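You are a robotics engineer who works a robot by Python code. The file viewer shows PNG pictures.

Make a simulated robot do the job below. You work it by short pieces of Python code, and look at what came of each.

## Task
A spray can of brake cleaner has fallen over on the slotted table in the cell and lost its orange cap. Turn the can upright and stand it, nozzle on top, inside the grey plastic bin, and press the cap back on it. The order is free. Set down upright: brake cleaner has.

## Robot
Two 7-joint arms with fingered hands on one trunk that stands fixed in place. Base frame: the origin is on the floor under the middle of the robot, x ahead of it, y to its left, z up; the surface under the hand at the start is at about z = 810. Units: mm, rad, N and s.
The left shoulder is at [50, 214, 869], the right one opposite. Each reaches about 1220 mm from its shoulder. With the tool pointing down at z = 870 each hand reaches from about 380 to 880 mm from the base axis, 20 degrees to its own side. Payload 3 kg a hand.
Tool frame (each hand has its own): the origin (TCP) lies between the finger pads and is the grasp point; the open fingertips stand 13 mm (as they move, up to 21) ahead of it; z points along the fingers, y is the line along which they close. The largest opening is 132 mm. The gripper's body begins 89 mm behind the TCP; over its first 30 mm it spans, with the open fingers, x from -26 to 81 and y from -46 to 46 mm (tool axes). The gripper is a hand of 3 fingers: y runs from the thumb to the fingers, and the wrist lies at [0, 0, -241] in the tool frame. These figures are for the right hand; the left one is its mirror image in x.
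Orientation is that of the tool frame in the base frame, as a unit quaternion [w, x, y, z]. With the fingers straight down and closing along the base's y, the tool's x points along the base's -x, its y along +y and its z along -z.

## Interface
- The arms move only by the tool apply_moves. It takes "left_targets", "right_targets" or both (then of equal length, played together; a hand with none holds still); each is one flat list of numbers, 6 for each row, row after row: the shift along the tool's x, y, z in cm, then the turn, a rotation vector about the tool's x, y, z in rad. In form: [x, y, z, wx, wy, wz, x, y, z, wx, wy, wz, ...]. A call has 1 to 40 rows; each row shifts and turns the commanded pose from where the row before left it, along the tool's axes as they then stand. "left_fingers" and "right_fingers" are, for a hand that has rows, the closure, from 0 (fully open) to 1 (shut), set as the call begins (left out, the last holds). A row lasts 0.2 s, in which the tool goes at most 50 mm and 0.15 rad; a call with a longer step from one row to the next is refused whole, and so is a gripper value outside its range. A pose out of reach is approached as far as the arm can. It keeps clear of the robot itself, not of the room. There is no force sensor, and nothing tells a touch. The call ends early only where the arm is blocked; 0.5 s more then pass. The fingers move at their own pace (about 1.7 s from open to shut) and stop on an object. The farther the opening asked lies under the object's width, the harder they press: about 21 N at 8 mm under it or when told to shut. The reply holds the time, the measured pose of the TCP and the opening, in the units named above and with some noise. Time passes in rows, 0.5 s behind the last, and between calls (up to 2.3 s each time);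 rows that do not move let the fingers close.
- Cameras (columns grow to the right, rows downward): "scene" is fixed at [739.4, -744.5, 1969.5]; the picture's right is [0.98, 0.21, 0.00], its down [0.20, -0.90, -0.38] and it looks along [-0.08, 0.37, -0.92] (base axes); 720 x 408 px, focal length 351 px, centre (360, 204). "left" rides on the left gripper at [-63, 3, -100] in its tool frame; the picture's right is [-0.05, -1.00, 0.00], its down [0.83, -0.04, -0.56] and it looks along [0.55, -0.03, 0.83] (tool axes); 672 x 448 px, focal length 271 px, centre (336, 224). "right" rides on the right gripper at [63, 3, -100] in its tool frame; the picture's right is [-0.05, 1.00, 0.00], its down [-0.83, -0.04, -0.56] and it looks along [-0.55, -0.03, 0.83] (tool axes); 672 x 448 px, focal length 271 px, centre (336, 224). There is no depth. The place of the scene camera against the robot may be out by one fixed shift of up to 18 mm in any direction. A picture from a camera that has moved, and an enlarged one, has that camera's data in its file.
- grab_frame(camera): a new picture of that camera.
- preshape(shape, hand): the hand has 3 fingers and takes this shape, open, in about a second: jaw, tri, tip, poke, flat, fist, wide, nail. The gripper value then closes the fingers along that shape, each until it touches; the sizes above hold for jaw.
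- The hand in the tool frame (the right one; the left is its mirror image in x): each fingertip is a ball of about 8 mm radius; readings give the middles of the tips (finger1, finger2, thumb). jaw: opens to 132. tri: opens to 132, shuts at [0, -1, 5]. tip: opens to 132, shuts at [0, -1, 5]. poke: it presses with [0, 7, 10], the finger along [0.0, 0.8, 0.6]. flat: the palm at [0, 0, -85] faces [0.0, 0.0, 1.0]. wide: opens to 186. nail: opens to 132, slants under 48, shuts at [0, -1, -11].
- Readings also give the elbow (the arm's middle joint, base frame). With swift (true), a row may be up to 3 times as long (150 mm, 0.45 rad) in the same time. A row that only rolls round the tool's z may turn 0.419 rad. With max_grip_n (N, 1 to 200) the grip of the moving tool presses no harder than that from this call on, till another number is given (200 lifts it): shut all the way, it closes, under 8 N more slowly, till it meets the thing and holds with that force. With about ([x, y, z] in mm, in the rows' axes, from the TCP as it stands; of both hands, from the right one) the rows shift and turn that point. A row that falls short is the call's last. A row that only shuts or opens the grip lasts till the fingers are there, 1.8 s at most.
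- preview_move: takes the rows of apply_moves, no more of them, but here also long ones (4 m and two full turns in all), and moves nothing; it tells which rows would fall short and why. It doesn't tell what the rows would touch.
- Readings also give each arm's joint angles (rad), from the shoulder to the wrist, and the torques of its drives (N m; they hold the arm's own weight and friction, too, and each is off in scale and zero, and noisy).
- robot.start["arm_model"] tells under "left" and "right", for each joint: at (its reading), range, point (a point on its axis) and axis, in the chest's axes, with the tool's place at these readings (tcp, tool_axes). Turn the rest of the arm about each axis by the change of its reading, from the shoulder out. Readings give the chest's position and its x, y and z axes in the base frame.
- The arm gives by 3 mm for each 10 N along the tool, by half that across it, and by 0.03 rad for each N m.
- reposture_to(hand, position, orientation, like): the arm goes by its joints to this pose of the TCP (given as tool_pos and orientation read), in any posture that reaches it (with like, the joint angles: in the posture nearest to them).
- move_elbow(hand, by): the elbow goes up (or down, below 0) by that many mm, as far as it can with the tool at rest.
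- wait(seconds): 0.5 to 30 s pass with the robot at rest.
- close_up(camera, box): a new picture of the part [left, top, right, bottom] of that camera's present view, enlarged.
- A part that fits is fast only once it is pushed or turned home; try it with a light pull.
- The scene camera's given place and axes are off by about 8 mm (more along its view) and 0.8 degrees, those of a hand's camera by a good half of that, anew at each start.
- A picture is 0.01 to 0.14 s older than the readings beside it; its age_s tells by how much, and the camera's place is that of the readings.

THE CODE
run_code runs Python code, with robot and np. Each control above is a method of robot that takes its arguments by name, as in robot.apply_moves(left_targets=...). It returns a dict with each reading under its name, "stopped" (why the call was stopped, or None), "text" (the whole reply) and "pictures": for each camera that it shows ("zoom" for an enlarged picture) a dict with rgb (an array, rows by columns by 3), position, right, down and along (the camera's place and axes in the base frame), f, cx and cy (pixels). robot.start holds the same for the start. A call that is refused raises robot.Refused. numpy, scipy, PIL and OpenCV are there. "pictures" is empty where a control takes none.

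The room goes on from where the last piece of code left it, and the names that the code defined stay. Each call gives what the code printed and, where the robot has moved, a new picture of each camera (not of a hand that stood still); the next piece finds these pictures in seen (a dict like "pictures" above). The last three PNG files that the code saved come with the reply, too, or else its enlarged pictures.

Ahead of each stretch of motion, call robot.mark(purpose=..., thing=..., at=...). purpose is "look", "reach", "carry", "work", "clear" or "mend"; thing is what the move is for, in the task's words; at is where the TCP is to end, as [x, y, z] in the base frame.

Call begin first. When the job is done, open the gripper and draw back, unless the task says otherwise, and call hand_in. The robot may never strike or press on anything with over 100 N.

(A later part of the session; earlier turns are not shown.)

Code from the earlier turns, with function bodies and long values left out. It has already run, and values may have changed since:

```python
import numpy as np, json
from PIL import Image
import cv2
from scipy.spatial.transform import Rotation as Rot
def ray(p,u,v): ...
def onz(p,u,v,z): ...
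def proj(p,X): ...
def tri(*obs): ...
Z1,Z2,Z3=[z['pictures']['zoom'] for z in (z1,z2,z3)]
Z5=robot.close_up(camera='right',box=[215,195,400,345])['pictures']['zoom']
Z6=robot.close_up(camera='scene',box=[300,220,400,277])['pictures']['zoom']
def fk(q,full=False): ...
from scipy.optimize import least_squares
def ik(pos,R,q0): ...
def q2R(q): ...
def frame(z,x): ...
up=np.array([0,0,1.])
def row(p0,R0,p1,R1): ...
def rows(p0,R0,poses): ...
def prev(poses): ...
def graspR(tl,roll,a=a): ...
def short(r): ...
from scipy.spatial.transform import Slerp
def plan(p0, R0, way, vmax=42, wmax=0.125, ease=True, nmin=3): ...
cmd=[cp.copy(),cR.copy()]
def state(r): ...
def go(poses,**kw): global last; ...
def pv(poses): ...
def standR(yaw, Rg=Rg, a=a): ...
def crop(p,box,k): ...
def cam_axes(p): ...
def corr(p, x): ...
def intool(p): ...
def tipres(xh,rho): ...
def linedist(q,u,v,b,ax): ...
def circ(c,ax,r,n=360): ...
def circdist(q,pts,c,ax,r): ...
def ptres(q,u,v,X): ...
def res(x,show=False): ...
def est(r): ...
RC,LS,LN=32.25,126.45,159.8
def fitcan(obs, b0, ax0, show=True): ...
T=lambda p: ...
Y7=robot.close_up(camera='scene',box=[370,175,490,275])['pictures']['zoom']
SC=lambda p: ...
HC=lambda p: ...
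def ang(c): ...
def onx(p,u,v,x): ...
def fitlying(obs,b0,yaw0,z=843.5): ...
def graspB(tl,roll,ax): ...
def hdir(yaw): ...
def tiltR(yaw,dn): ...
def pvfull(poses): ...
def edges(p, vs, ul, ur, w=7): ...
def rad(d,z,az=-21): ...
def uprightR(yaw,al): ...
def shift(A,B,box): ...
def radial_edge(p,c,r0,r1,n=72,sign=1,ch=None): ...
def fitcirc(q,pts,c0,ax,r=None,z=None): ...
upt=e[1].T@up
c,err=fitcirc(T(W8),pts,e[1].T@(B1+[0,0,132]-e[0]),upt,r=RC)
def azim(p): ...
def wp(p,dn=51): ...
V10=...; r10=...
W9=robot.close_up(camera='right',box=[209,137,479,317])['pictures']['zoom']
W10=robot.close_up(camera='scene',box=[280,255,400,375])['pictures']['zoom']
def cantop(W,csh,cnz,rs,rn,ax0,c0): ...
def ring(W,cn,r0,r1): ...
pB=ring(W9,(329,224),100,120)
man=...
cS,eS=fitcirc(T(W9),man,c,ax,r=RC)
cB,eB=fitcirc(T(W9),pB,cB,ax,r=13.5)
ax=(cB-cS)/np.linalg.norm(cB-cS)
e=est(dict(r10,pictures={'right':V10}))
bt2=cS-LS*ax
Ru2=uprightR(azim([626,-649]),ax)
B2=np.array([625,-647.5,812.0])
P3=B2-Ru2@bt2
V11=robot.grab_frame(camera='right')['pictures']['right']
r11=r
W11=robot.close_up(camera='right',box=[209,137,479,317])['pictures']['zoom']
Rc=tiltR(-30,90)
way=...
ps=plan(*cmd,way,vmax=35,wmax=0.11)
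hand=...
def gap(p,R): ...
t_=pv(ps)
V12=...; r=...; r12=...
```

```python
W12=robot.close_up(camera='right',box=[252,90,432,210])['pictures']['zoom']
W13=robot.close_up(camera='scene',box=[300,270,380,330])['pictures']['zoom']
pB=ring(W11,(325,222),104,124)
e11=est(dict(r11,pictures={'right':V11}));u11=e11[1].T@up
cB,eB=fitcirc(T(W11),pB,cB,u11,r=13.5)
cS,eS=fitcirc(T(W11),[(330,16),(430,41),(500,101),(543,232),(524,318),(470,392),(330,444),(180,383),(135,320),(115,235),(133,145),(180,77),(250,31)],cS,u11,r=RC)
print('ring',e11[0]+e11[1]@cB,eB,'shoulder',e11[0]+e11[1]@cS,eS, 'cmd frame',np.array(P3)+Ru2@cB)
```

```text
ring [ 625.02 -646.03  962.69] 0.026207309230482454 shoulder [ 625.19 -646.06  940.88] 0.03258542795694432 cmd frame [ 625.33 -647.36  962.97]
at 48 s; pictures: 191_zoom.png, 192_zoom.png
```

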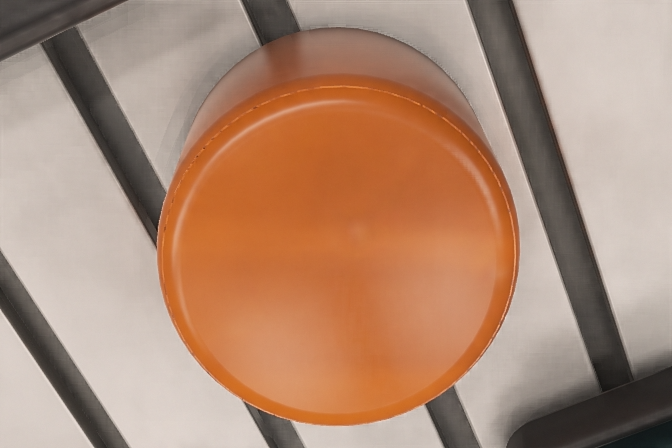

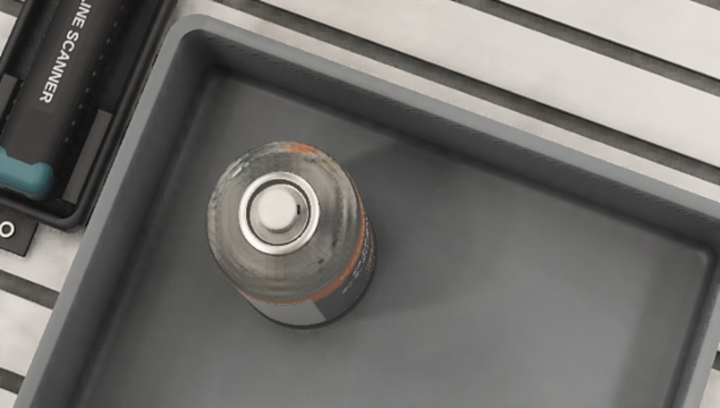

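```python
e12=est(dict(r12,pictures={'right':V12}))
def worldcam(p,e):
    q=T(p);q['position']=e[0]+e[1]@q['position']
    for k in ('right','down','along'): q[k]=e[1]@q[k]
    return q
q=worldcam(W12,e12)
botp=[(187,135),(215,88),(260,46),(335,27),(410,47),(455,88),(484,135)]
topp=[(160,250),(180,175),(235,117),(335,86),(430,108),(490,165),(516,245),(505,320),(455,385),(340,425),(245,402),(180,335)]
def f(x):
    return np.r_[circdist(q,botp,np.array([x[0],x[1],810.5]),up,x[2]),circdist(q,topp,np.array([x[0],x[1],x[3]]),up,x[4])]
s=least_squares(f,[618,-465,32,856,32]);print(s.x,s.fun)
def f2(x): return f(np.r_[x,x[2]])
s2=least_squares(f2,[618,-465,32,856]);print(s2.x,s2.fun)
print(e12[0],cmd[0],Rot.from_matrix(e12[1]@cmd[1].T).as_rotvec().round(4).tolist())
print(tri((q,338,240),(HC(Z5),518,97),(SC(Z6),302,201)))
```

```text
[ 619.12 -463.27   32.71  854.45   31.2 ] [ 0.31 -0.23  0.38  0.16 -0.15 -0.65  0.2  -0.07  0.21 -0.04 -0.27  0.05  0.03  0.05  0.46  0.2  -0.35 -0.14 -0.17]
[ 620.9  -464.37   30.68  859.28] [ 1.68  0.51  0.58  0.08  0.09  0.18  1.69 -0.45 -0.31 -0.67 -0.97 -0.63 -0.56 -0.39  0.14  0.01 -0.44 -0.26 -0.41]
[ 617.61 -461.81  925.67] [ 616. -464.  925.] [0.0014, -0.0022, -0.0043]
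(array([ 620.4, -465.2,  849.9]), [2.2, 0.5, 2.4])
at 48 s; pictures: none, as the robot has not moved
```

```python
cmd[0]=cmd[0]+0.6*(e12[0]-cmd[0]);cmd[1]=Rot.from_matrix([cmd[1],e12[1]]).mean().as_matrix()
GC=np.array([619.1,-463.3,841.5])
ps=plan(*cmd,[(GC+[0,0,45],Rc),(GC,Rc)],vmax=25)
t_=pv(ps);print(len(ps),t_)
if 'every row' in t_:
    r=go(ps)
    V13=robot.grab_frame(camera='right')['pictures']['right'];r13=r
    r=go([(cmd[0],cmd[1])],right_fingers=0.65);r14=r
    V14=robot.grab_frame(camera='right')['pictures']['right']
    W14=robot.close_up(camera='right',box=[209,110,479,290])['pictures']['zoom']
    Image.fromarray(np.hstack([V13['rgb'],W14['rgb']])).save('a.png')
```

```text
6 every row is in reach
t 49.4 stopped None pos [ 619.2 -463.7  840.6] err [ 0.1 -0.4 -0.9] roterr [0.0014, -0.0025, -0.0047] open 91.4
 q [0.407, 0.253, 0.009, 0.34, -0.012, 0.339, 1.688] tau [-0.45, -19.89, -0.04, -4.71, 0.06, 0.17, 0.06] tips [[11.6, 54.8, 6.2], [-12.1, 54.1, 5.4], [0.1, -56.0, 4.1]] elbow [439.1, -388.1, 1286.5]
t 50.7 stopped None pos [ 619.  -463.5  841. ] err [-0.1 -0.2 -0.5] roterr [-0.0005, -0.0019, -0.0047] open 58.6
 q [0.407, 0.253, 0.009, 0.34, -0.01, 0.339, 1.688] tau [-0.21, -18.94, -0.13, -4.14, -0.04, 0.04, 0.03] tips [[12.3, 34.8, 4.6], [-11.9, 33.5, 5.2], [-0.6, -41.5, 3.9]] elbow [443.0, -386.3, 1287.1]
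at 51 s; pictures: scene, right, a.png
```

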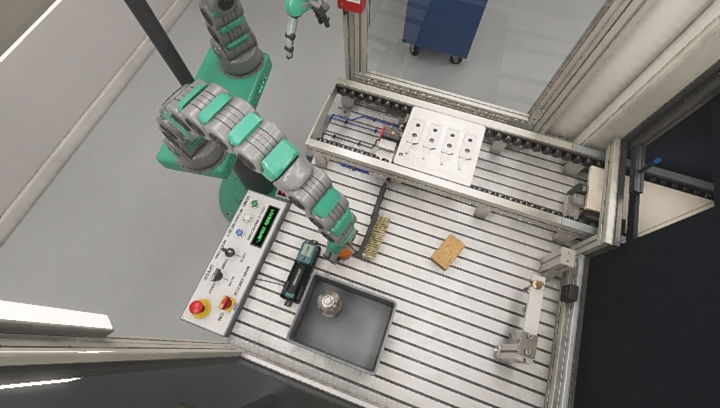

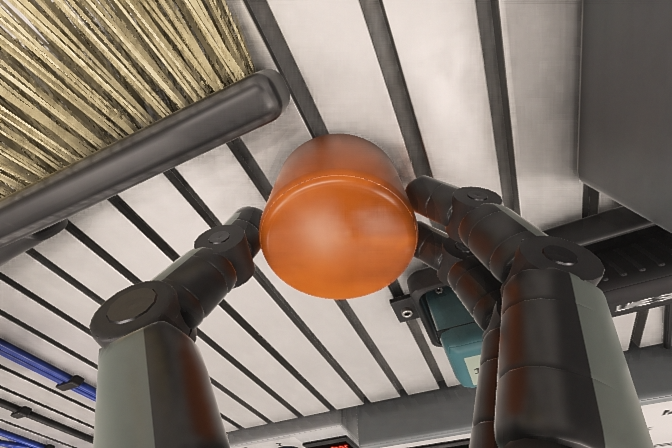

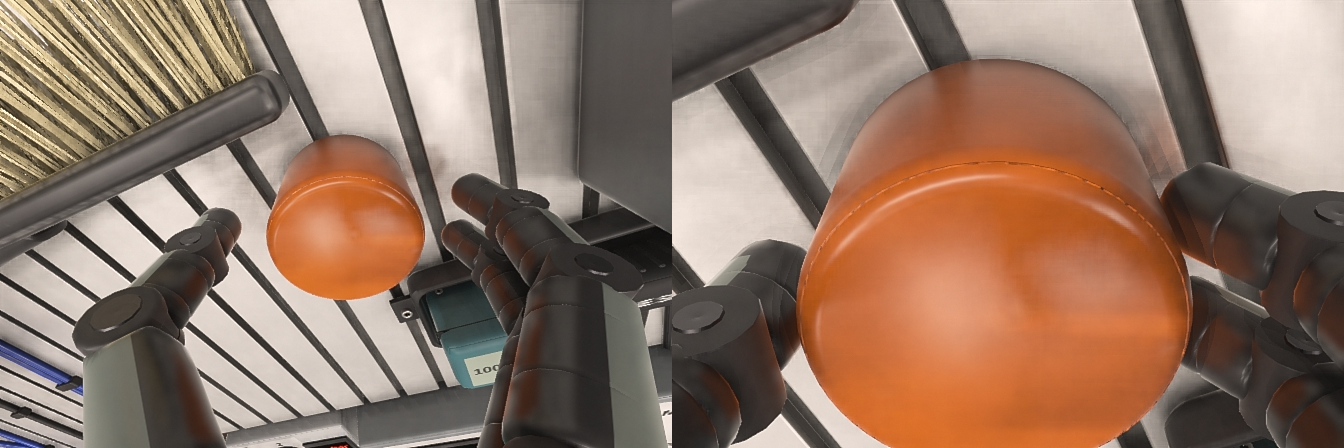

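```python
e14=est(dict(r14,pictures={'right':V14}));u14=e14[1].T@up
def fitcap(W,botp,topp,ax0,free=False,show=True):
    q=T(W)
    def un(x):
        ax=ax0+(np.array([x[3],x[4],0]) if free else 0);return x[:3],ax/np.linalg.norm(ax)
    def f(x):
        b,ax=un(x);return np.r_[circdist(q,botp,b,ax,32.7),circdist(q,topp,b+44*ax,ax,31.2),x[3:]*0.01]
    s=least_squares(f,[0,-2,30,0,0],x_scale=[1,1,1,.02,.02])
    if show:print('res',s.fun)
    return un(s.x)
bp=[(828-672,186),(862-672,128),(910-672,84),(985-672,58),(1060-672,72),(1115-672,112),(1140-672,150)]
tp=[(803-672,300),(825-672,238),(865-672,200),(920-672,173),(990-672,161),(1060-672,170),(1120-672,198),(1165-672,245),(1188-672,305),(1178-672,375),(1130-672,432),(860-672,440),(815-672,385)]
print(u14,fitcap(W14,bp,tp,u14),fitcap(W14,bp,tp,u14,True))
cb,cax=fitcap(W14,bp,tp,u14,show=False)
CAN=np.array([625.2,-646.5,0])
PA=CAN+[0,0,985]-Rc@cb
way=[(cmd[0]+[0,0,50],Rc),([619.5,-490,975],Rc),([621,-565,1022],Rc),(PA+[0,12,6],Rc),(PA,Rc)]
ps=plan(*cmd,way,vmax=35)
t_=pv(ps+[(PA-[0,0,55],Rc)]);print(PA,len(ps),t_);print(np.array([p for p,R in ps]).round(0))
if 'every row' in t_:
    robot.mark(purpose='carry',thing='orange cap',at=[float(PA[0]),float(PA[1]),971.])
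    r=go(ps);r15=r
    V15=robot.grab_frame(camera='right')['pictures']['right']
    W15=robot.close_up(camera='right',box=[209,30,479,310])['pictures']['zoom']
    W16=robot.close_up(camera='right',box=[250,50,430,170])['pictures']['zoom']
```

```text
res [ 2.38 -0.44 -0.58  0.3   0.18  0.1   0.38 -1.22 -0.35 -0.19 -0.02  0.2   0.27  0.17 -0.28 -0.36 -0.09 -0.19  0.46 -0.41  0.    0.  ]
res [ 1.91 -0.81 -0.8   0.22  0.23  0.33  0.75 -0.95  0.01  0.13  0.2   0.25  0.16 -0.08 -0.58 -0.56 -0.08 -0.05  0.45 -0.35 -0.    0.  ]
[ 0. -0. -1.] (array([-0.06, -2.36, 28.79]), array([ 0., -0., -1.])) (array([ 0.02, -2.74, 28.88]), array([-0.  ,  0.01, -1.  ]))
[ 624.07 -648.57 1013.79] 12 every row is in reach
[[ 619. -463.  850.]
 [ 619. -463.  869.]
 [ 619. -464.  901.]
 [ 619. -470.  933.]
 [ 619. -483.  963.]
 [ 620. -502.  989.]
 [ 620. -528. 1010.]
 [ 621. -558. 1021.]
 [ 622. -591. 1022.]
 [ 624. -622. 1021.]
 [ 624. -642. 1018.]
 [ 624. -649. 1014.]]
t 53.6 stopped None pos [ 625.3 -649.3 1014.6] err [ 1.23 -0.73  0.81] roterr [0.0028, -0.0049, -0.0066] open 57.7
 q [0.524, 0.337, 0.077, 0.063, -0.082, 0.623, 1.421] tau [-0.28, -19.94, -1.39, -6.07, -0.07, 0.27, 0.07] tips [[11.8, 34.2, 4.9], [-11.9, 33.5, 5.2], [-0.6, -41.5, 3.9]] elbow [429.8, -492.8, 1297.3]
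at 54 s; pictures: scene, right, 203_zoom.png, 204_zoom.png
```

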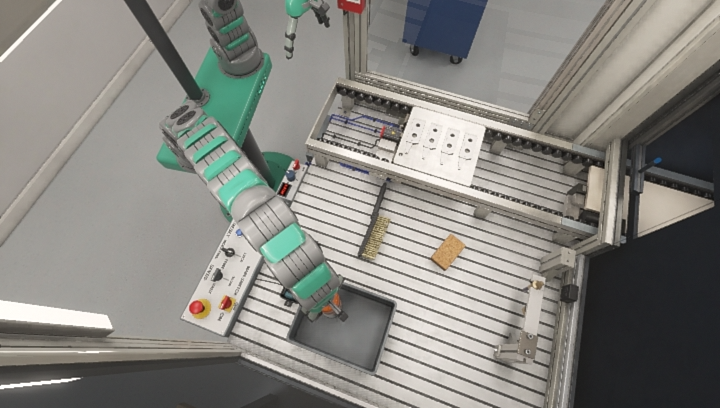

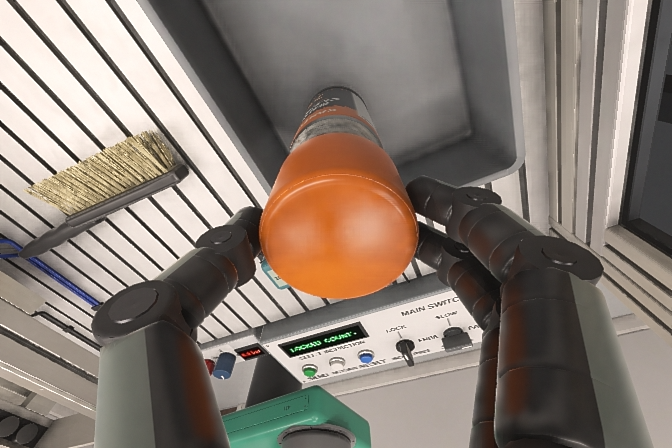

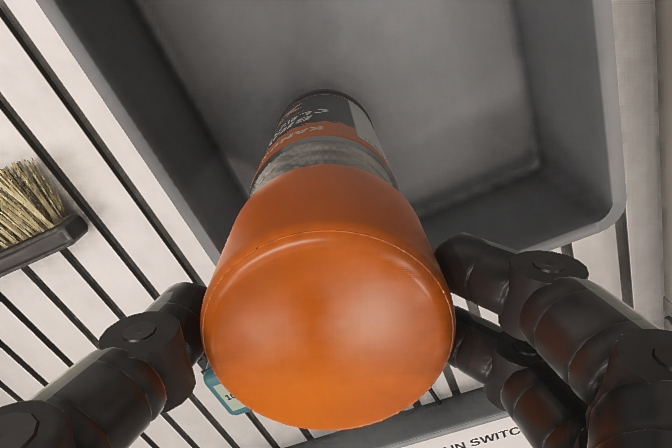

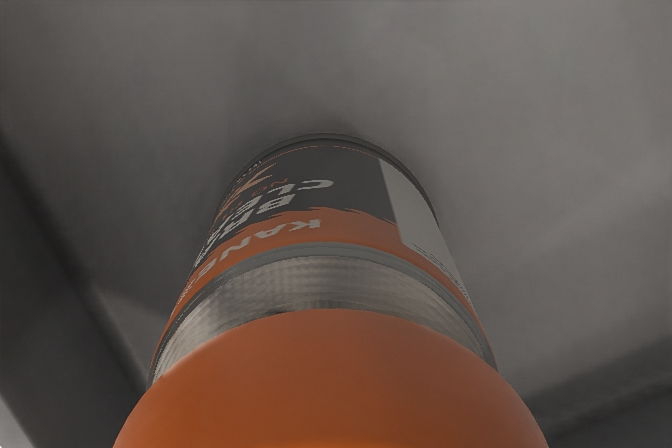

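```python
from scipy.ndimage import map_coordinates
def orange(p):
    im=cv2.GaussianBlur(p['rgb'].astype(np.float32),(0,0),0.8);return (im[...,0]-im[...,2])/(im[...,0]+im[...,2]+20)
def snap(p,img,q,c,ax,r,angs,sign,w=8,xdir=np.array([1.,0,0])):
    # search along the outward image normal of the projected circle
    e1=xdir-ax*(xdir@ax);e1/=np.linalg.norm(e1);e2=np.cross(ax,e1);out=[]
    for t in np.radians(angs):
        P=lambda t,rr=r:proj(q,c+rr*(np.cos(t)*e1+np.sin(t)*e2))
        p0=P(t);tg=P(t+.01)-P(t-.01);n=np.array([tg[1],-tg[0]]);n/=np.linalg.norm(n)
        if n@(P(t,r+1)-p0)<0:n=-n
        ss=np.arange(-w,w,0.2);pts=p0+ss[:,None]*n
        if pts.min()<1 or pts[:,0].max()>670 or pts[:,1].max()>446: continue
        g_=sign*np.gradient(map_coordinates(img,[pts[:,1]-.5,pts[:,0]-.5],order=1));g_=np.convolve(g_,np.ones(5),'same');out.append(tuple(pts[np.argmax(g_)]))
    return out
e15=est(dict(r15,pictures={'right':V15}));u15=e15[1].T@up
q=T(W16);O=orange(W16)
c0=e15[1].T@(np.array([625.2,-646.5,940.9])-e15[0])
sh=snap(W16,O,q,c0,u15,RC,np.arange(-55,56,5),+1,w=14)
rim=snap(W16,O,q,cb,cax,32.7,np.arange(-50,51,5),-1,w=12)
def fitxy(q,pts,c0,ax,r,freez=False):
    e1=np.cross(ax,[0,1,0]);e1/=np.linalg.norm(e1);e2=np.cross(ax,e1)
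    un=lambda x:c0+x[0]*e1+x[1]*e2+(x[2]*ax if freez else 0)
    s=least_squares(lambda x:np.r_[circdist(q,pts,un(x),ax,r),x[2]*1e-3],[0,0,0],loss='soft_l1',f_scale=0.15);return un(s.x),np.abs(s.fun).mean().round(3)
print('pred',c0);print('shoulder',fitxy(q,sh,c0,u15,RC),fitxy(q,sh,c0,u15,RC,True))
print('rim',cb,fitxy(q,rim,cb,cax,32.7),fitxy(q,rim,cb,cax,32.7,True), u15.round(4).tolist())
im=W16['rgb'].copy()
for u,v in sh+rim: cv2.circle(im,(int(u),int(v)),1,(0,255,0),-1)
Image.fromarray(im).save('a.png')
bp=[(226,238),(245,203),(280,177),(325,164),(370,173),(402,197),(420,224)]
tp=[(204,310),(220,272),(255,245),(325,231),(390,243),(432,272),(453,312),(448,362),(405,410),(330,430),(255,414),(212,370)]
print(fitcap(W15,bp,tp,cax,True))
```

```text
pred [-1.05 -1.62 73.77]
shoulder (array([-0.66, -3.12, 73.78]), np.float64(0.066)) (array([-1.06, -3.15, 75.94]), np.float64(0.025))
rim [-0.06 -2.36 28.79] (array([ 0.43, -2.  , 28.79]), np.float64(0.075)) (array([ 0.3 , -2.  , 29.34]), np.float64(0.068)) [0.0029, -0.0044, -1.0]
res [ 0.84 -0.13 -0.72  0.1   0.15 -0.17  0.21 -0.31  0.65  0.45 -0.53 -0.25  0.11  0.22  0.16  0.07 -0.34  0.03 -0.44  0.    0.  ]
(array([ 0.18, -2.46, 29.74]), array([ 0.  ,  0.01, -1.  ]))
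at 54 s; pictures: a.png
```

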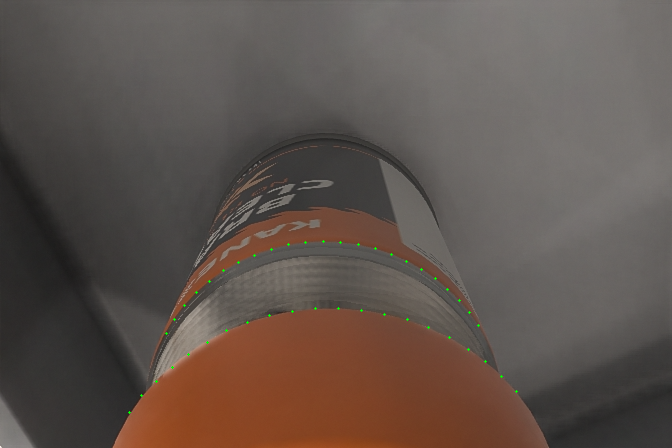

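```python
d=cmd[1]@np.array([-0.9,-1.1,0]);Pn=cmd[0]+d+[0,0,-35]
Rn=Rot.from_rotvec([-0.0015,0.003,0]).as_matrix()@cmd[1]
ps=[(cmd[0]+d*min(1,2*f)+[0,0,-35*f],Rn) for f in (0.12,0.35,0.62,0.85,1)]
r=go(ps);r16=r
V16=robot.grab_frame(camera='right')['pictures']['right']
W17=robot.close_up(camera='right',box=[250,70,430,190])['pictures']['zoom']
e16=est(dict(r16,pictures={'right':V16}));u16=e16[1].T@up
q=T(W17);O=orange(W17);c0=np.array([0,-2.2,e16[0][2]-940.9])
sh=snap(W17,O,q,c0,u16,RC,np.arange(-50,51,5),+1,w=8)
rim=snap(W17,O,q,np.array([0.3,-2.1,29.2]),cax,32.7,np.arange(-50,51,5),-1,w=6)
print(c0,'shoulder',fitxy(q,sh,c0,u16,RC),fitxy(q,sh,c0,u16,RC,True))
print('rim',fitxy(q,rim,np.array([0.3,-2.1,29.2]),cax,32.7),u16.round(4).tolist())
im=W17['rgb'].copy()
for u,v in sh+rim: cv2.circle(im,(int(u),int(v)),1,(0,255,0),-1)
Image.fromarray(im).save('a.png')
```

```text
t 55.0 stopped None pos [ 624.1 -647.   978.5] err [ 0.26  0.17 -0.29] roterr [0.0006, 0.0014, -0.0047] open 57.7
 q [0.518, 0.328, 0.08, 0.105, -0.094, 0.578, 1.431] tau [-0.45, -21.23, -1.33, -5.13, -0.02, 0.16, 0.05] tips [[11.8, 34.2, 4.9], [-11.9, 33.5, 5.2], [-0.6, -41.5, 3.9]] elbow [429.5, -491.7, 1290.9]
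[ 0.   -2.2  38.01] shoulder (array([ 0.65, -2.6 , 38.01]), np.float64(0.35)) (array([ 2.91, -2.1 , 27.68]), np.float64(0.241))
rim (array([ 0.4 , -2.01, 29.2 ]), np.float64(0.038)) [-0.0036, 0.0031, -1.0]
at 55 s; pictures: scene, right, a.png
```

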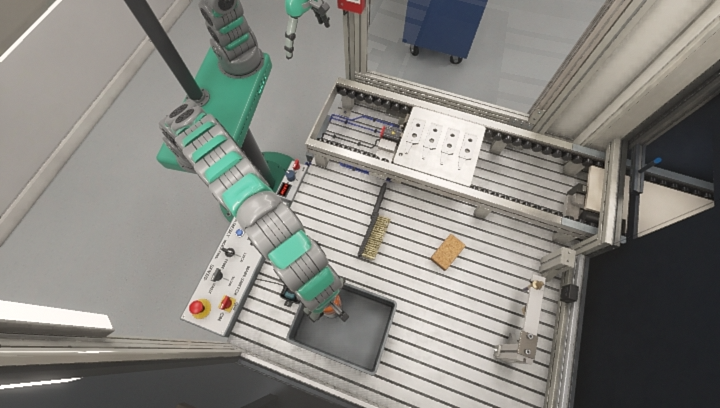

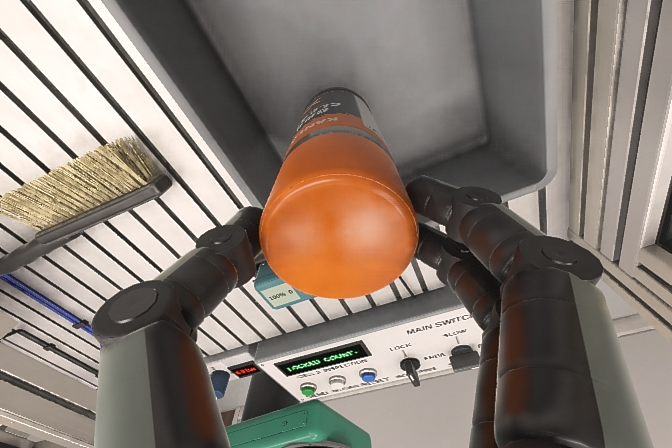

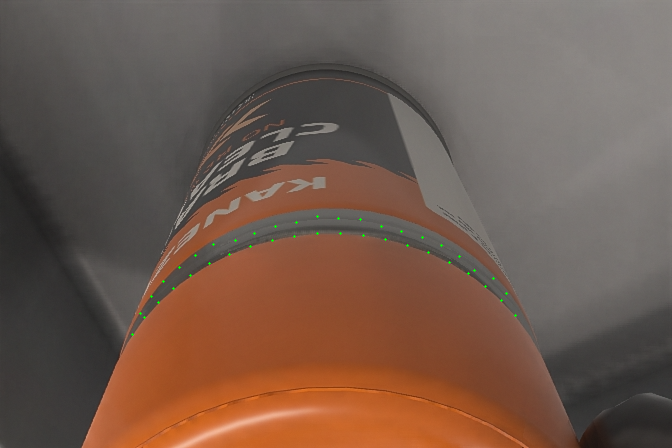

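```python
c1=np.array([1.7,-2.2,38.5])
sh=snap(W17,O,q,c1,u16,RC,np.arange(-60,61,5),+1,w=8)
print('shoulder',fitxy(q,sh,c1,u16,RC),fitxy(q,sh,c1,u16,RC,True))
im=W17['rgb'].copy()
for u,v in sh+rim: cv2.circle(im,(int(u),int(v)),1,(0,255,0),-1)
Image.fromarray(im).save('a.png')
print(e15[0],e16[0],r15['right_tool_pos'],r16['right_tool_pos'])
for nm,(e_,c_) in {'15':(e15,np.array([-0.8,-3.1,74.5])),'16':(e16,fitxy(q,sh,c1,u16,RC)[0])}.items(): print(nm,e_[0]+e_[1]@c_)
```

```text
shoulder (array([ 1.58, -1.86, 38.5 ]), np.float64(0.032)) (array([ 1.47, -1.88, 39.05]), np.float64(0.025))
[ 624.94 -648.6  1014.67] [ 623.71 -646.44  978.91] [625.3, -649.3, 1014.6] [624.1, -647.0, 978.5]
15 [ 626.17 -645.35  940.18]
16 [ 625.83 -645.66  940.4 ]
at 55 s; pictures: a.png
```

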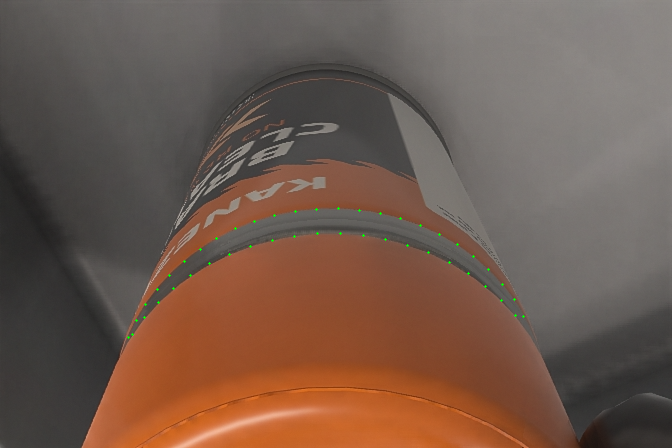

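```python
d=cmd[1]@np.array([1.1,0.1,0])
robot.mark(purpose='work',thing='orange cap',at=[625.,-647.5,965.])
p0=cmd[0].copy()
r=go([(p0+d*min(1,z_/3)+[0,0,-z_],cmd[1]) for z_ in (2,5,8,11,13.5,16,17.5)]);r17=r
V17=robot.grab_frame(camera='right')['pictures']['right']
W18=robot.close_up(camera='right',box=[250,70,430,190])['pictures']['zoom']
W19=robot.close_up(camera='scene',box=[300,270,380,330])['pictures']['zoom']
```

```text
t 56.7 stopped None pos [ 624.1 -649.1  972.1] err [-0.64 -1.29 10.81] roterr [-0.0015, -0.0064, -0.0047] open 57.4
 q [0.517, 0.328, 0.084, 0.112, -0.094, 0.567, 1.429] tau [-1.27, 31.76, 0.28, 29.23, 0.16, 3.59, 0.08] tips [[11.8, 34.2, 4.9], [-11.9, 34.4, 4.3], [-0.1, -40.9, 2.7]] elbow [427.4, -492.5, 1289.3]
at 57 s; pictures: scene, right, 212_zoom.png, 213_zoom.png
```

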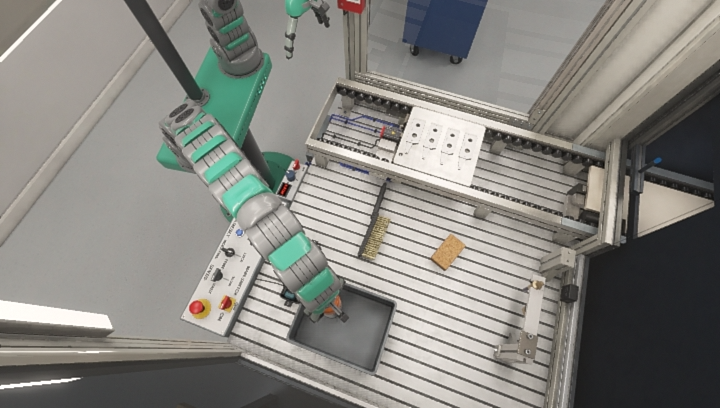

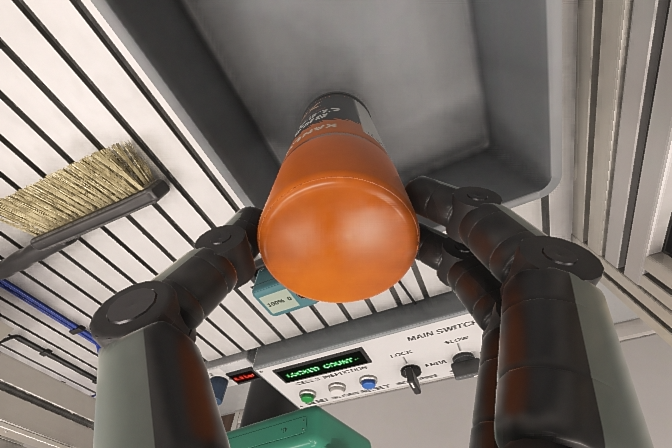

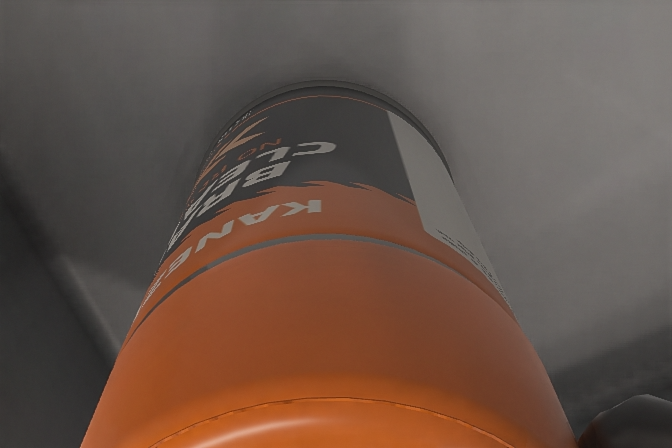

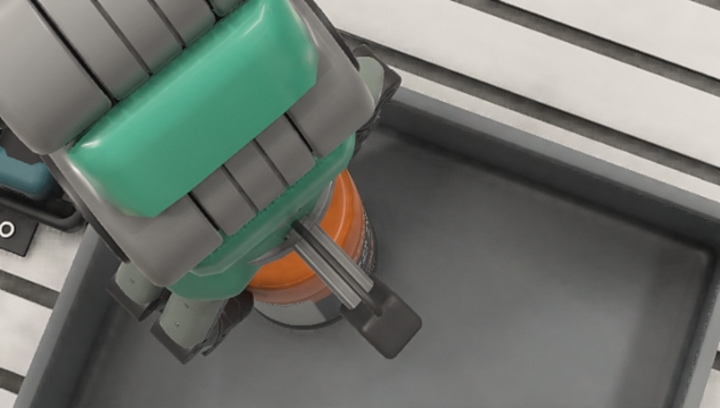

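```python
W20=robot.close_up(camera='right',box=[237,165,442,305])['pictures']['zoom']
W21=robot.close_up(camera='right',box=[280,110,392,185])['pictures']['zoom']
e17=est(dict(r17,pictures={'right':V17}));u17=e17[1].T@up;print(e17[0],u17.round(4).tolist())
q=T(W21);O=orange(W21)
c1=e17[1].T@(np.array([625.9,-645.6,940.4])-e17[0]);print('pred shoulder',c1)
```

```text
[ 624.12 -648.85  972.28] [0.0037, 0.0019, -1.0]
pred shoulder [-0.22 -3.76 31.87]
at 57 s; pictures: 215_zoom.png, 216_zoom.png
```

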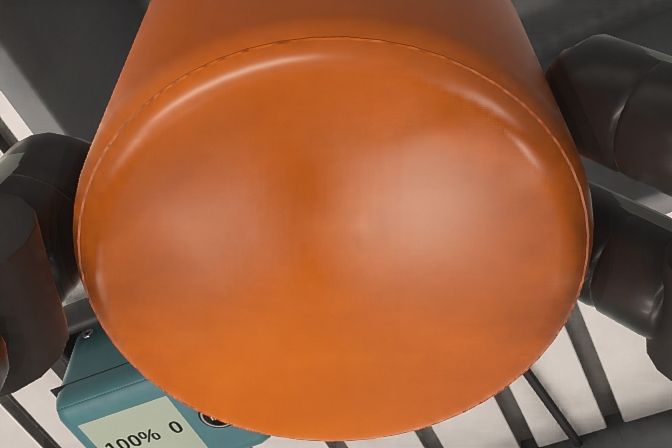

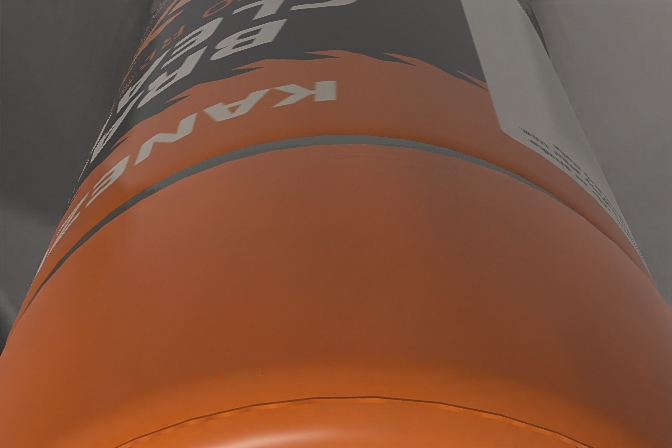

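```python
def capgap(W,c1,cr,u):
    q=T(W);O=orange(W)
    sh=snap(W,O,q,c1,u,RC,np.arange(-35,36,5),+1,w=5);rim=snap(W,O,q,cr,u,32.7,np.arange(-35,36,5),-1,w=5)
    return fitxy(q,sh,c1,u,RC),fitxy(q,rim,cr,u,32.7)
def colprof(W,u=335):
    O=orange(W)[:,u-8:u+8].mean(1);g_=np.gradient(O);i0=np.argmin(g_[100:200])+100;i1=np.argmax(g_[i0:i0+60])+i0;return i0,i1
print('gap rows',colprof(W21))
r=go([(cmd[0]+[0,0,-z_],cmd[1]) for z_ in (2,4,5.5)]);r18=r
V18=robot.grab_frame(camera='right')['pictures']['right']
W22=robot.close_up(camera='right',box=[280,110,392,185])['pictures']['zoom']
print('gap rows',colprof(W22),est(dict(r18,pictures={'right':V18}))[0])
Image.fromarray(np.hstack([W21['rgb'],W22['rgb']])).save('a.png')
```

```text
gap rows (np.int64(134), np.int64(144))
t 57.5 stopped None pos [ 625.2 -649.   970.9] err [ 0.46 -1.19 15.11] roterr [-0.0044, -0.0097, -0.0047] open 57.6
 q [0.517, 0.326, 0.084, 0.115, -0.096, 0.564, 1.429] tau [-1.62, 49.24, 1.19, 44.42, 0.33, 4.01, 0.06] tips [[11.8, 34.2, 4.9], [-11.9, 34.4, 4.3], [-0.1, -40.9, 2.7]] elbow [427.4, -492.5, 1289.3]
gap rows (np.int64(139), np.int64(148)) [ 624.97 -648.54  970.65]
at 57 s; pictures: scene, a.png
```

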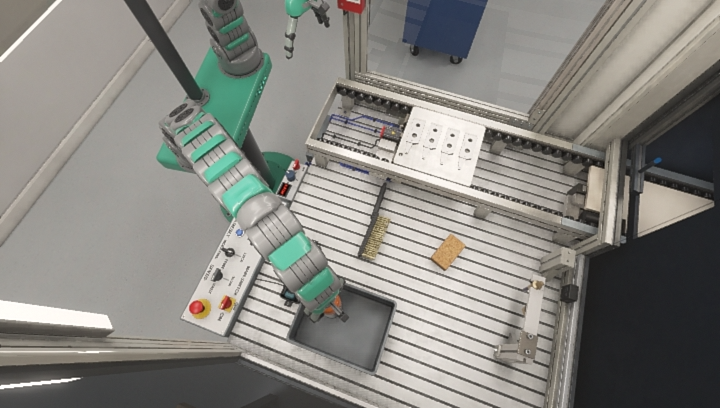

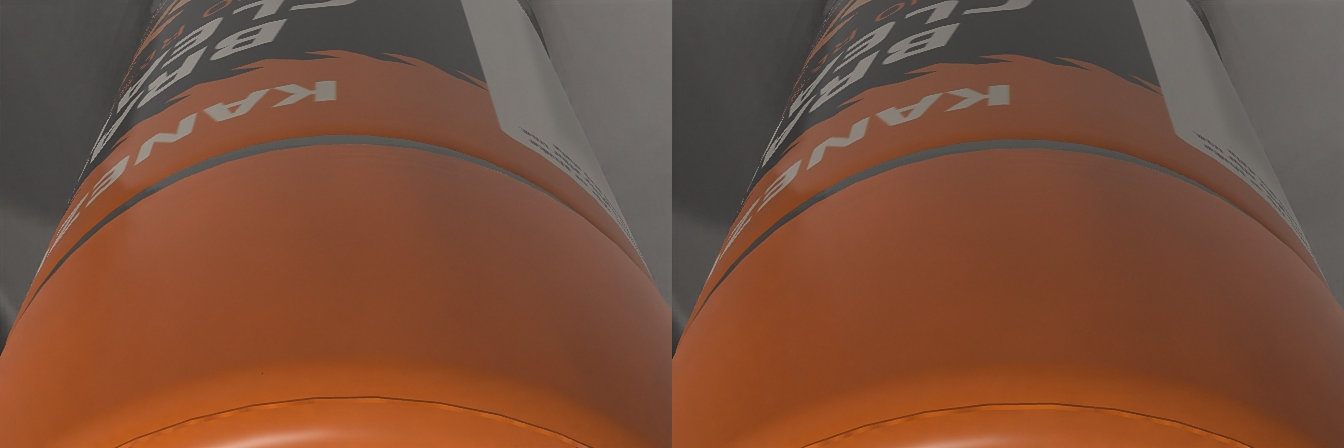

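```python
p0=cmd[0].copy()
r=go([(p0+[0,0,z_],cmd[1]) for z_ in (5,12,17,20,22,23.5)]);r19=r
V19=robot.grab_frame(camera='right')['pictures']['right']
W23=robot.close_up(camera='right',box=[280,110,392,185])['pictures']['zoom']
print('gap rows',colprof(W23),est(dict(r19,pictures={'right':V19}))[0])
Image.fromarray(np.hstack([W22['rgb'],W23['rgb']])).save('a.png')
```

```text
t 58.9 stopped None pos [ 625.  -649.2  977.8] err [ 0.26 -1.39 -1.49] roterr [0.0006, 0.0014, -0.0047] open 57.6
 q [0.515, 0.332, 0.084, 0.101, -0.096, 0.579, 1.428] tau [-0.29, -26.68, -1.76, -8.5, -0.02, -0.5, 0.01] tips [[12.2, 35.1, 5.6], [-12.1, 34.7, 5.5], [-0.6, -39.3, 2.6]] elbow [430.9, -489.4, 1290.8]
gap rows (np.int64(129), np.int64(136)) [ 624.57 -648.97  977.84]
at 59 s; pictures: scene, right, a.png
```

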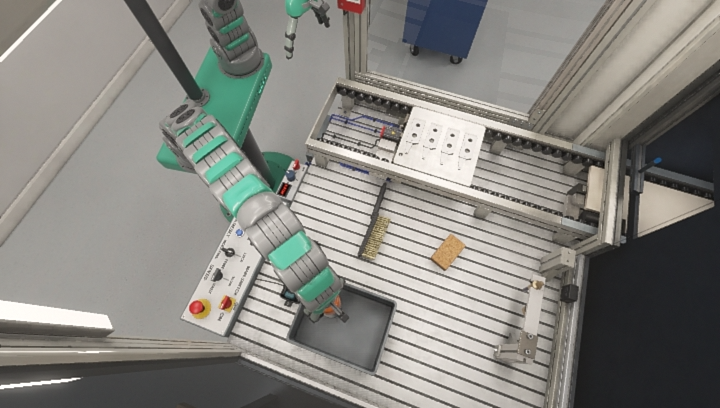

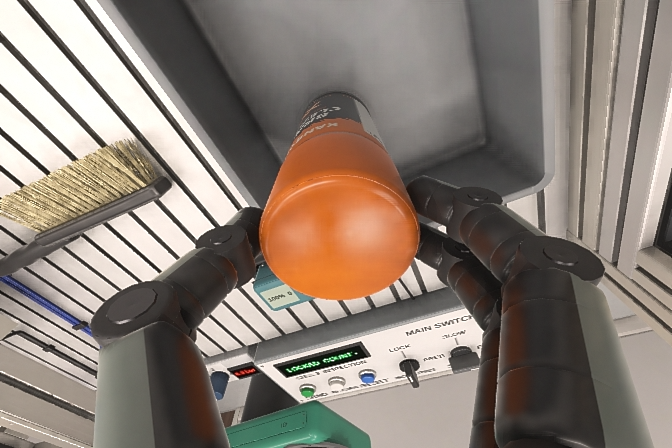

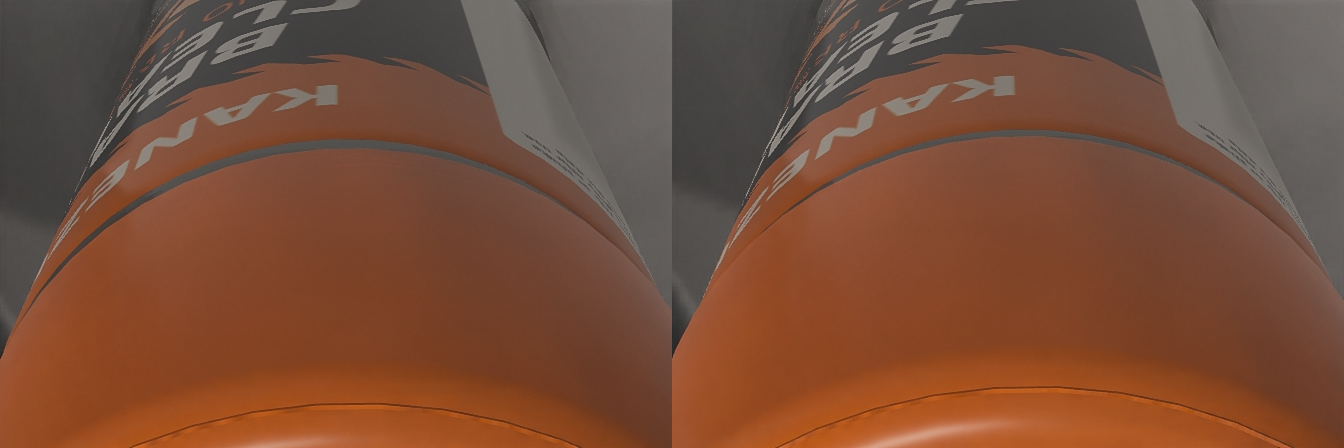

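```python
p0=cmd[0].copy()
r=go([(p0+[0,0,-z_],cmd[1]) for z_ in (2,4.5,6)])
```

```text
t 59.7 stopped None pos [ 624.1 -648.7  973.4] err [-0.64 -0.89  0.11] roterr [0.0025, 0.0009, -0.0047] open 57.6
 q [0.515, 0.33, 0.084, 0.106, -0.098, 0.574, 1.428] tau [-0.38, -18.84, -0.83, -3.91, -0.24, -0.14, 0.06] tips [[11.9, 33.8, 4.7], [-12.1, 34.7, 5.5], [-0.4, -40.7, 2.9]] elbow [429.1, -494.0, 1287.8]
at 60 s; pictures: scene, right
```

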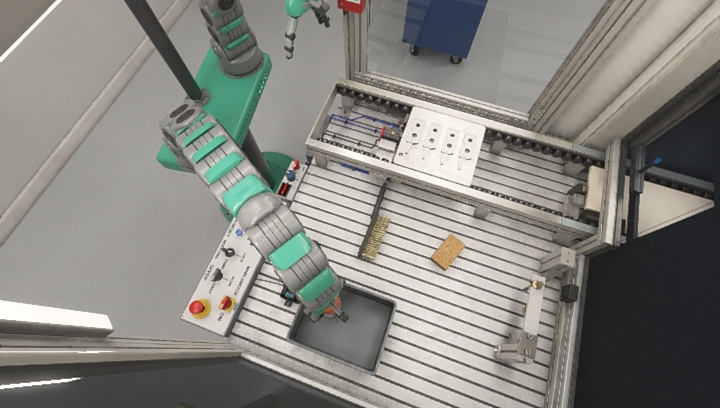

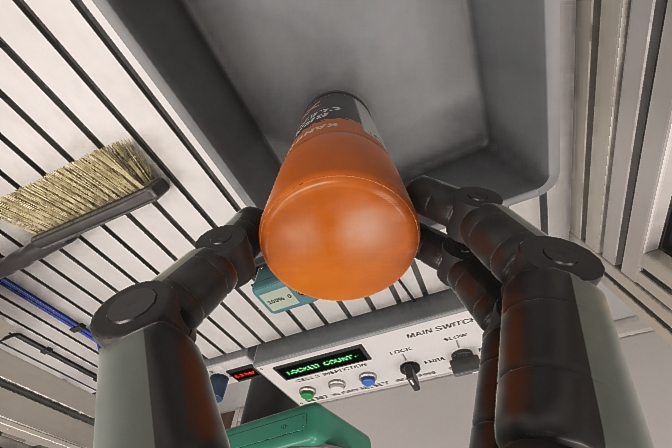

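```python
END=np.array([520,-520,1130.])
ps=plan(*cmd,[(cmd[0]+[-2,1.5,50],cmd[1]),(cmd[0]+[-35,35,105],cmd[1]),(END,cmd[1])],vmax=40)
t_=pv(ps);print(len(ps),t_)
robot.mark(purpose='clear',thing='orange cap',at=[float(v) for v in END])
r=go([(cmd[0],cmd[1])],right_fingers=0.15)
if 'every row' in t_ and r['right_opening']>85:
    r=go(ps,right_fingers=0.0)
    F1=robot.close_up(camera='scene',box=[260,160,480,384])['pictures']['zoom']
    F2=robot.close_up(camera='scene',box=[300,270,380,330])['pictures']['zoom']
    F3=robot.close_up(camera='scene',box=[370,175,490,275])['pictures']['zoom']
    Image.fromarray(np.hstack([Z1['rgb'],F1['rgb']])).save('a.png')
    Image.fromarray(F2['rgb']).save('b.png');Image.fromarray(F3['rgb']).save('c.png')
```

```text
9 every row is in reach
t 61.5 stopped None pos [ 624.1 -648.9  972.9] err [-0.64 -1.09 -0.39] roterr [0.003, 0.0028, -0.0047] open 110.8
 q [0.515, 0.33, 0.084, 0.106, -0.098, 0.574, 1.428] tau [-0.35, -20.17, -1.24, -4.42, 0.01, 0.1, 0.02] tips [[11.8, 64.1, 5.9], [-12.1, 64.2, 5.3], [0.9, -65.1, 4.1]] elbow [432.7, -492.4, 1286.9]
t 63.8 stopped None pos [ 520.3 -520.4 1130.3] err [ 0.3 -0.4  0.3] roterr [0.0025, 0.0009, -0.0047] open 131.7
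 q [0.476, 0.152, 0.059, 0.232, -0.113, 0.585, 1.55] tau [-0.24, -16.19, -1.1, -3.88, 0.05, -0.09, -0.04] tips [[11.9, 73.8, 7.3], [-12.2, 74.5, 4.7], [0.5, -74.5, 3.4]] elbow [310.4, -385.4, 1441.2]
at 64 s; pictures: scene, right, a.png, b.png, c.png
```

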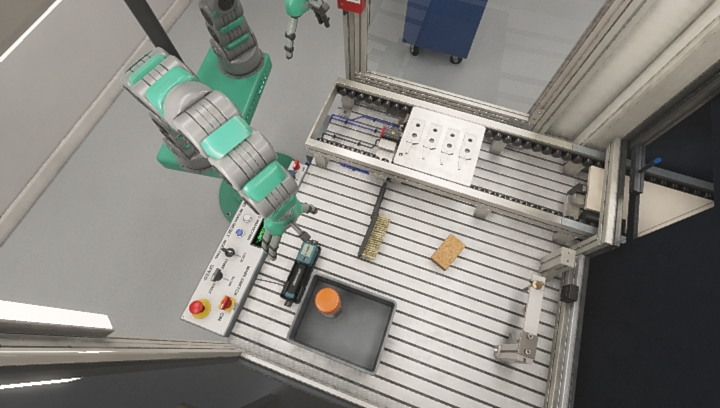

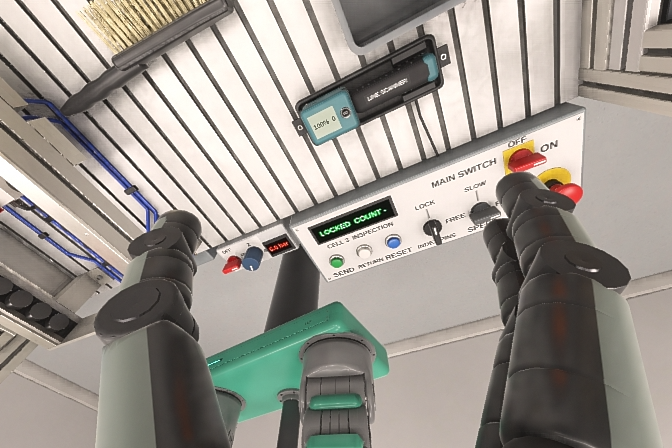

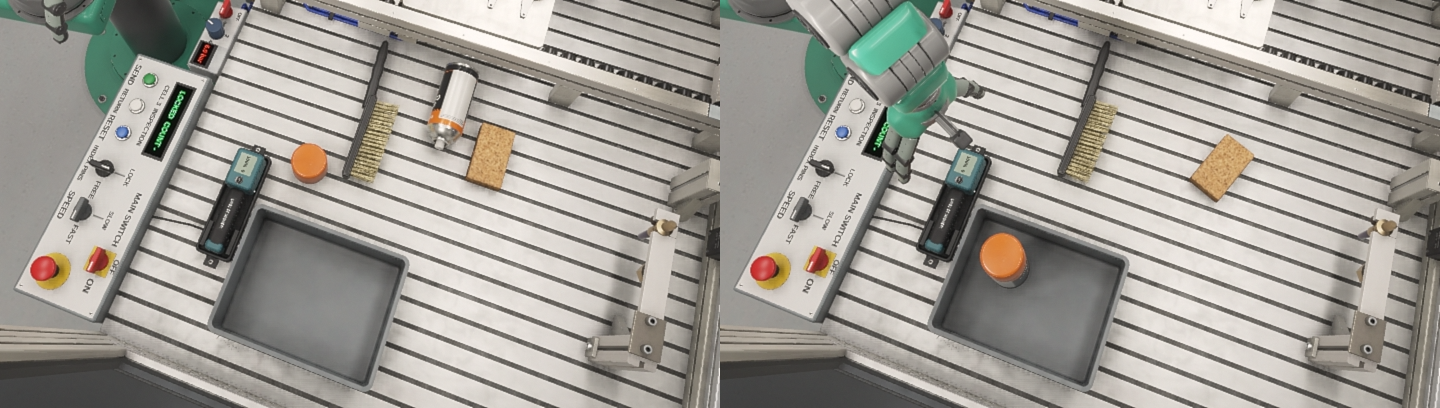

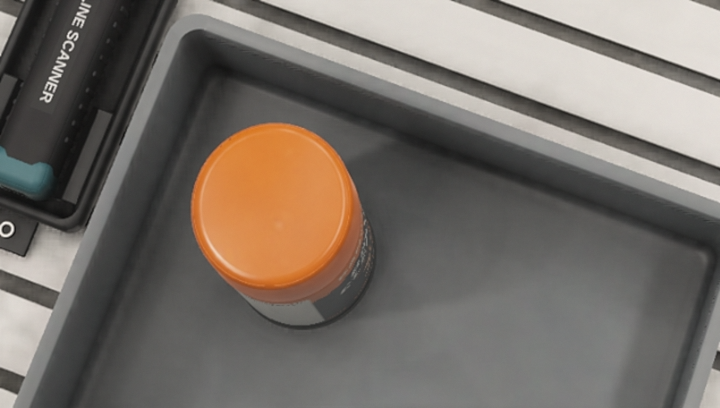

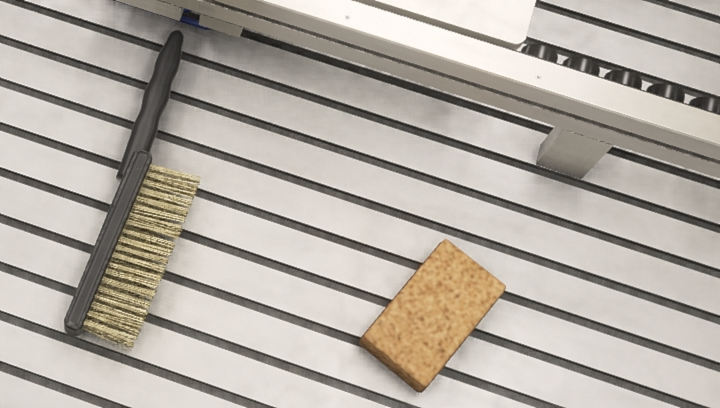

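```python
A0=np.array([onz(SC(Z2),172,12,833),onz(SC(Z2),85,313,833)]);A1=np.array([onz(SC(F3),177,32,833),onz(SC(F3),74,330,833)])
an=lambda A:np.degrees(np.arctan2(*(A[1]-A[0])[[1,0]]))
print('brush',A1-A0,an(A1)-an(A0))
c2=np.array([onz(SC(F3),u,v,840) for u,v in [(446,239),(506,286),(424,386),(363,335)]])
k0=np.array([onz(SC(Z2),u,v,840) for u,v in [(389,195),(463,214),(429,341),(354,315)]])
print('cork',np.linalg.norm(c2.mean(0)-k0.mean(0)),ang(c2)-ang(k0))
print('brush handle at start / after the fall',proj(Y7,A0[0]*0+onz(Z2,143,134,838)))
Image.fromarray(np.hstack([Y7['rgb'][:,:360],F3['rgb'][:,:360]])).save('a.png')
```

```text
brush [[ 4.18  1.23  0.  ]
 [-9.13  0.97  0.  ]] -2.7326975750899436
cork 28.0032861897169 -22.751088144247717
brush handle at start / after the fall [143.  154.4]
at 64 s; pictures: a.png
```

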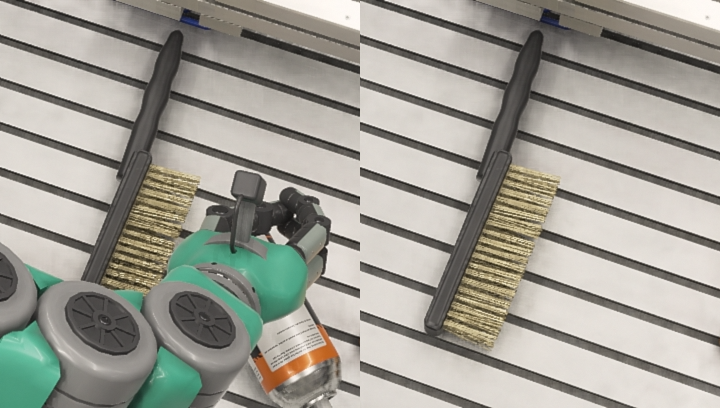

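Request:
hand_in()

```text
Handed in.
```

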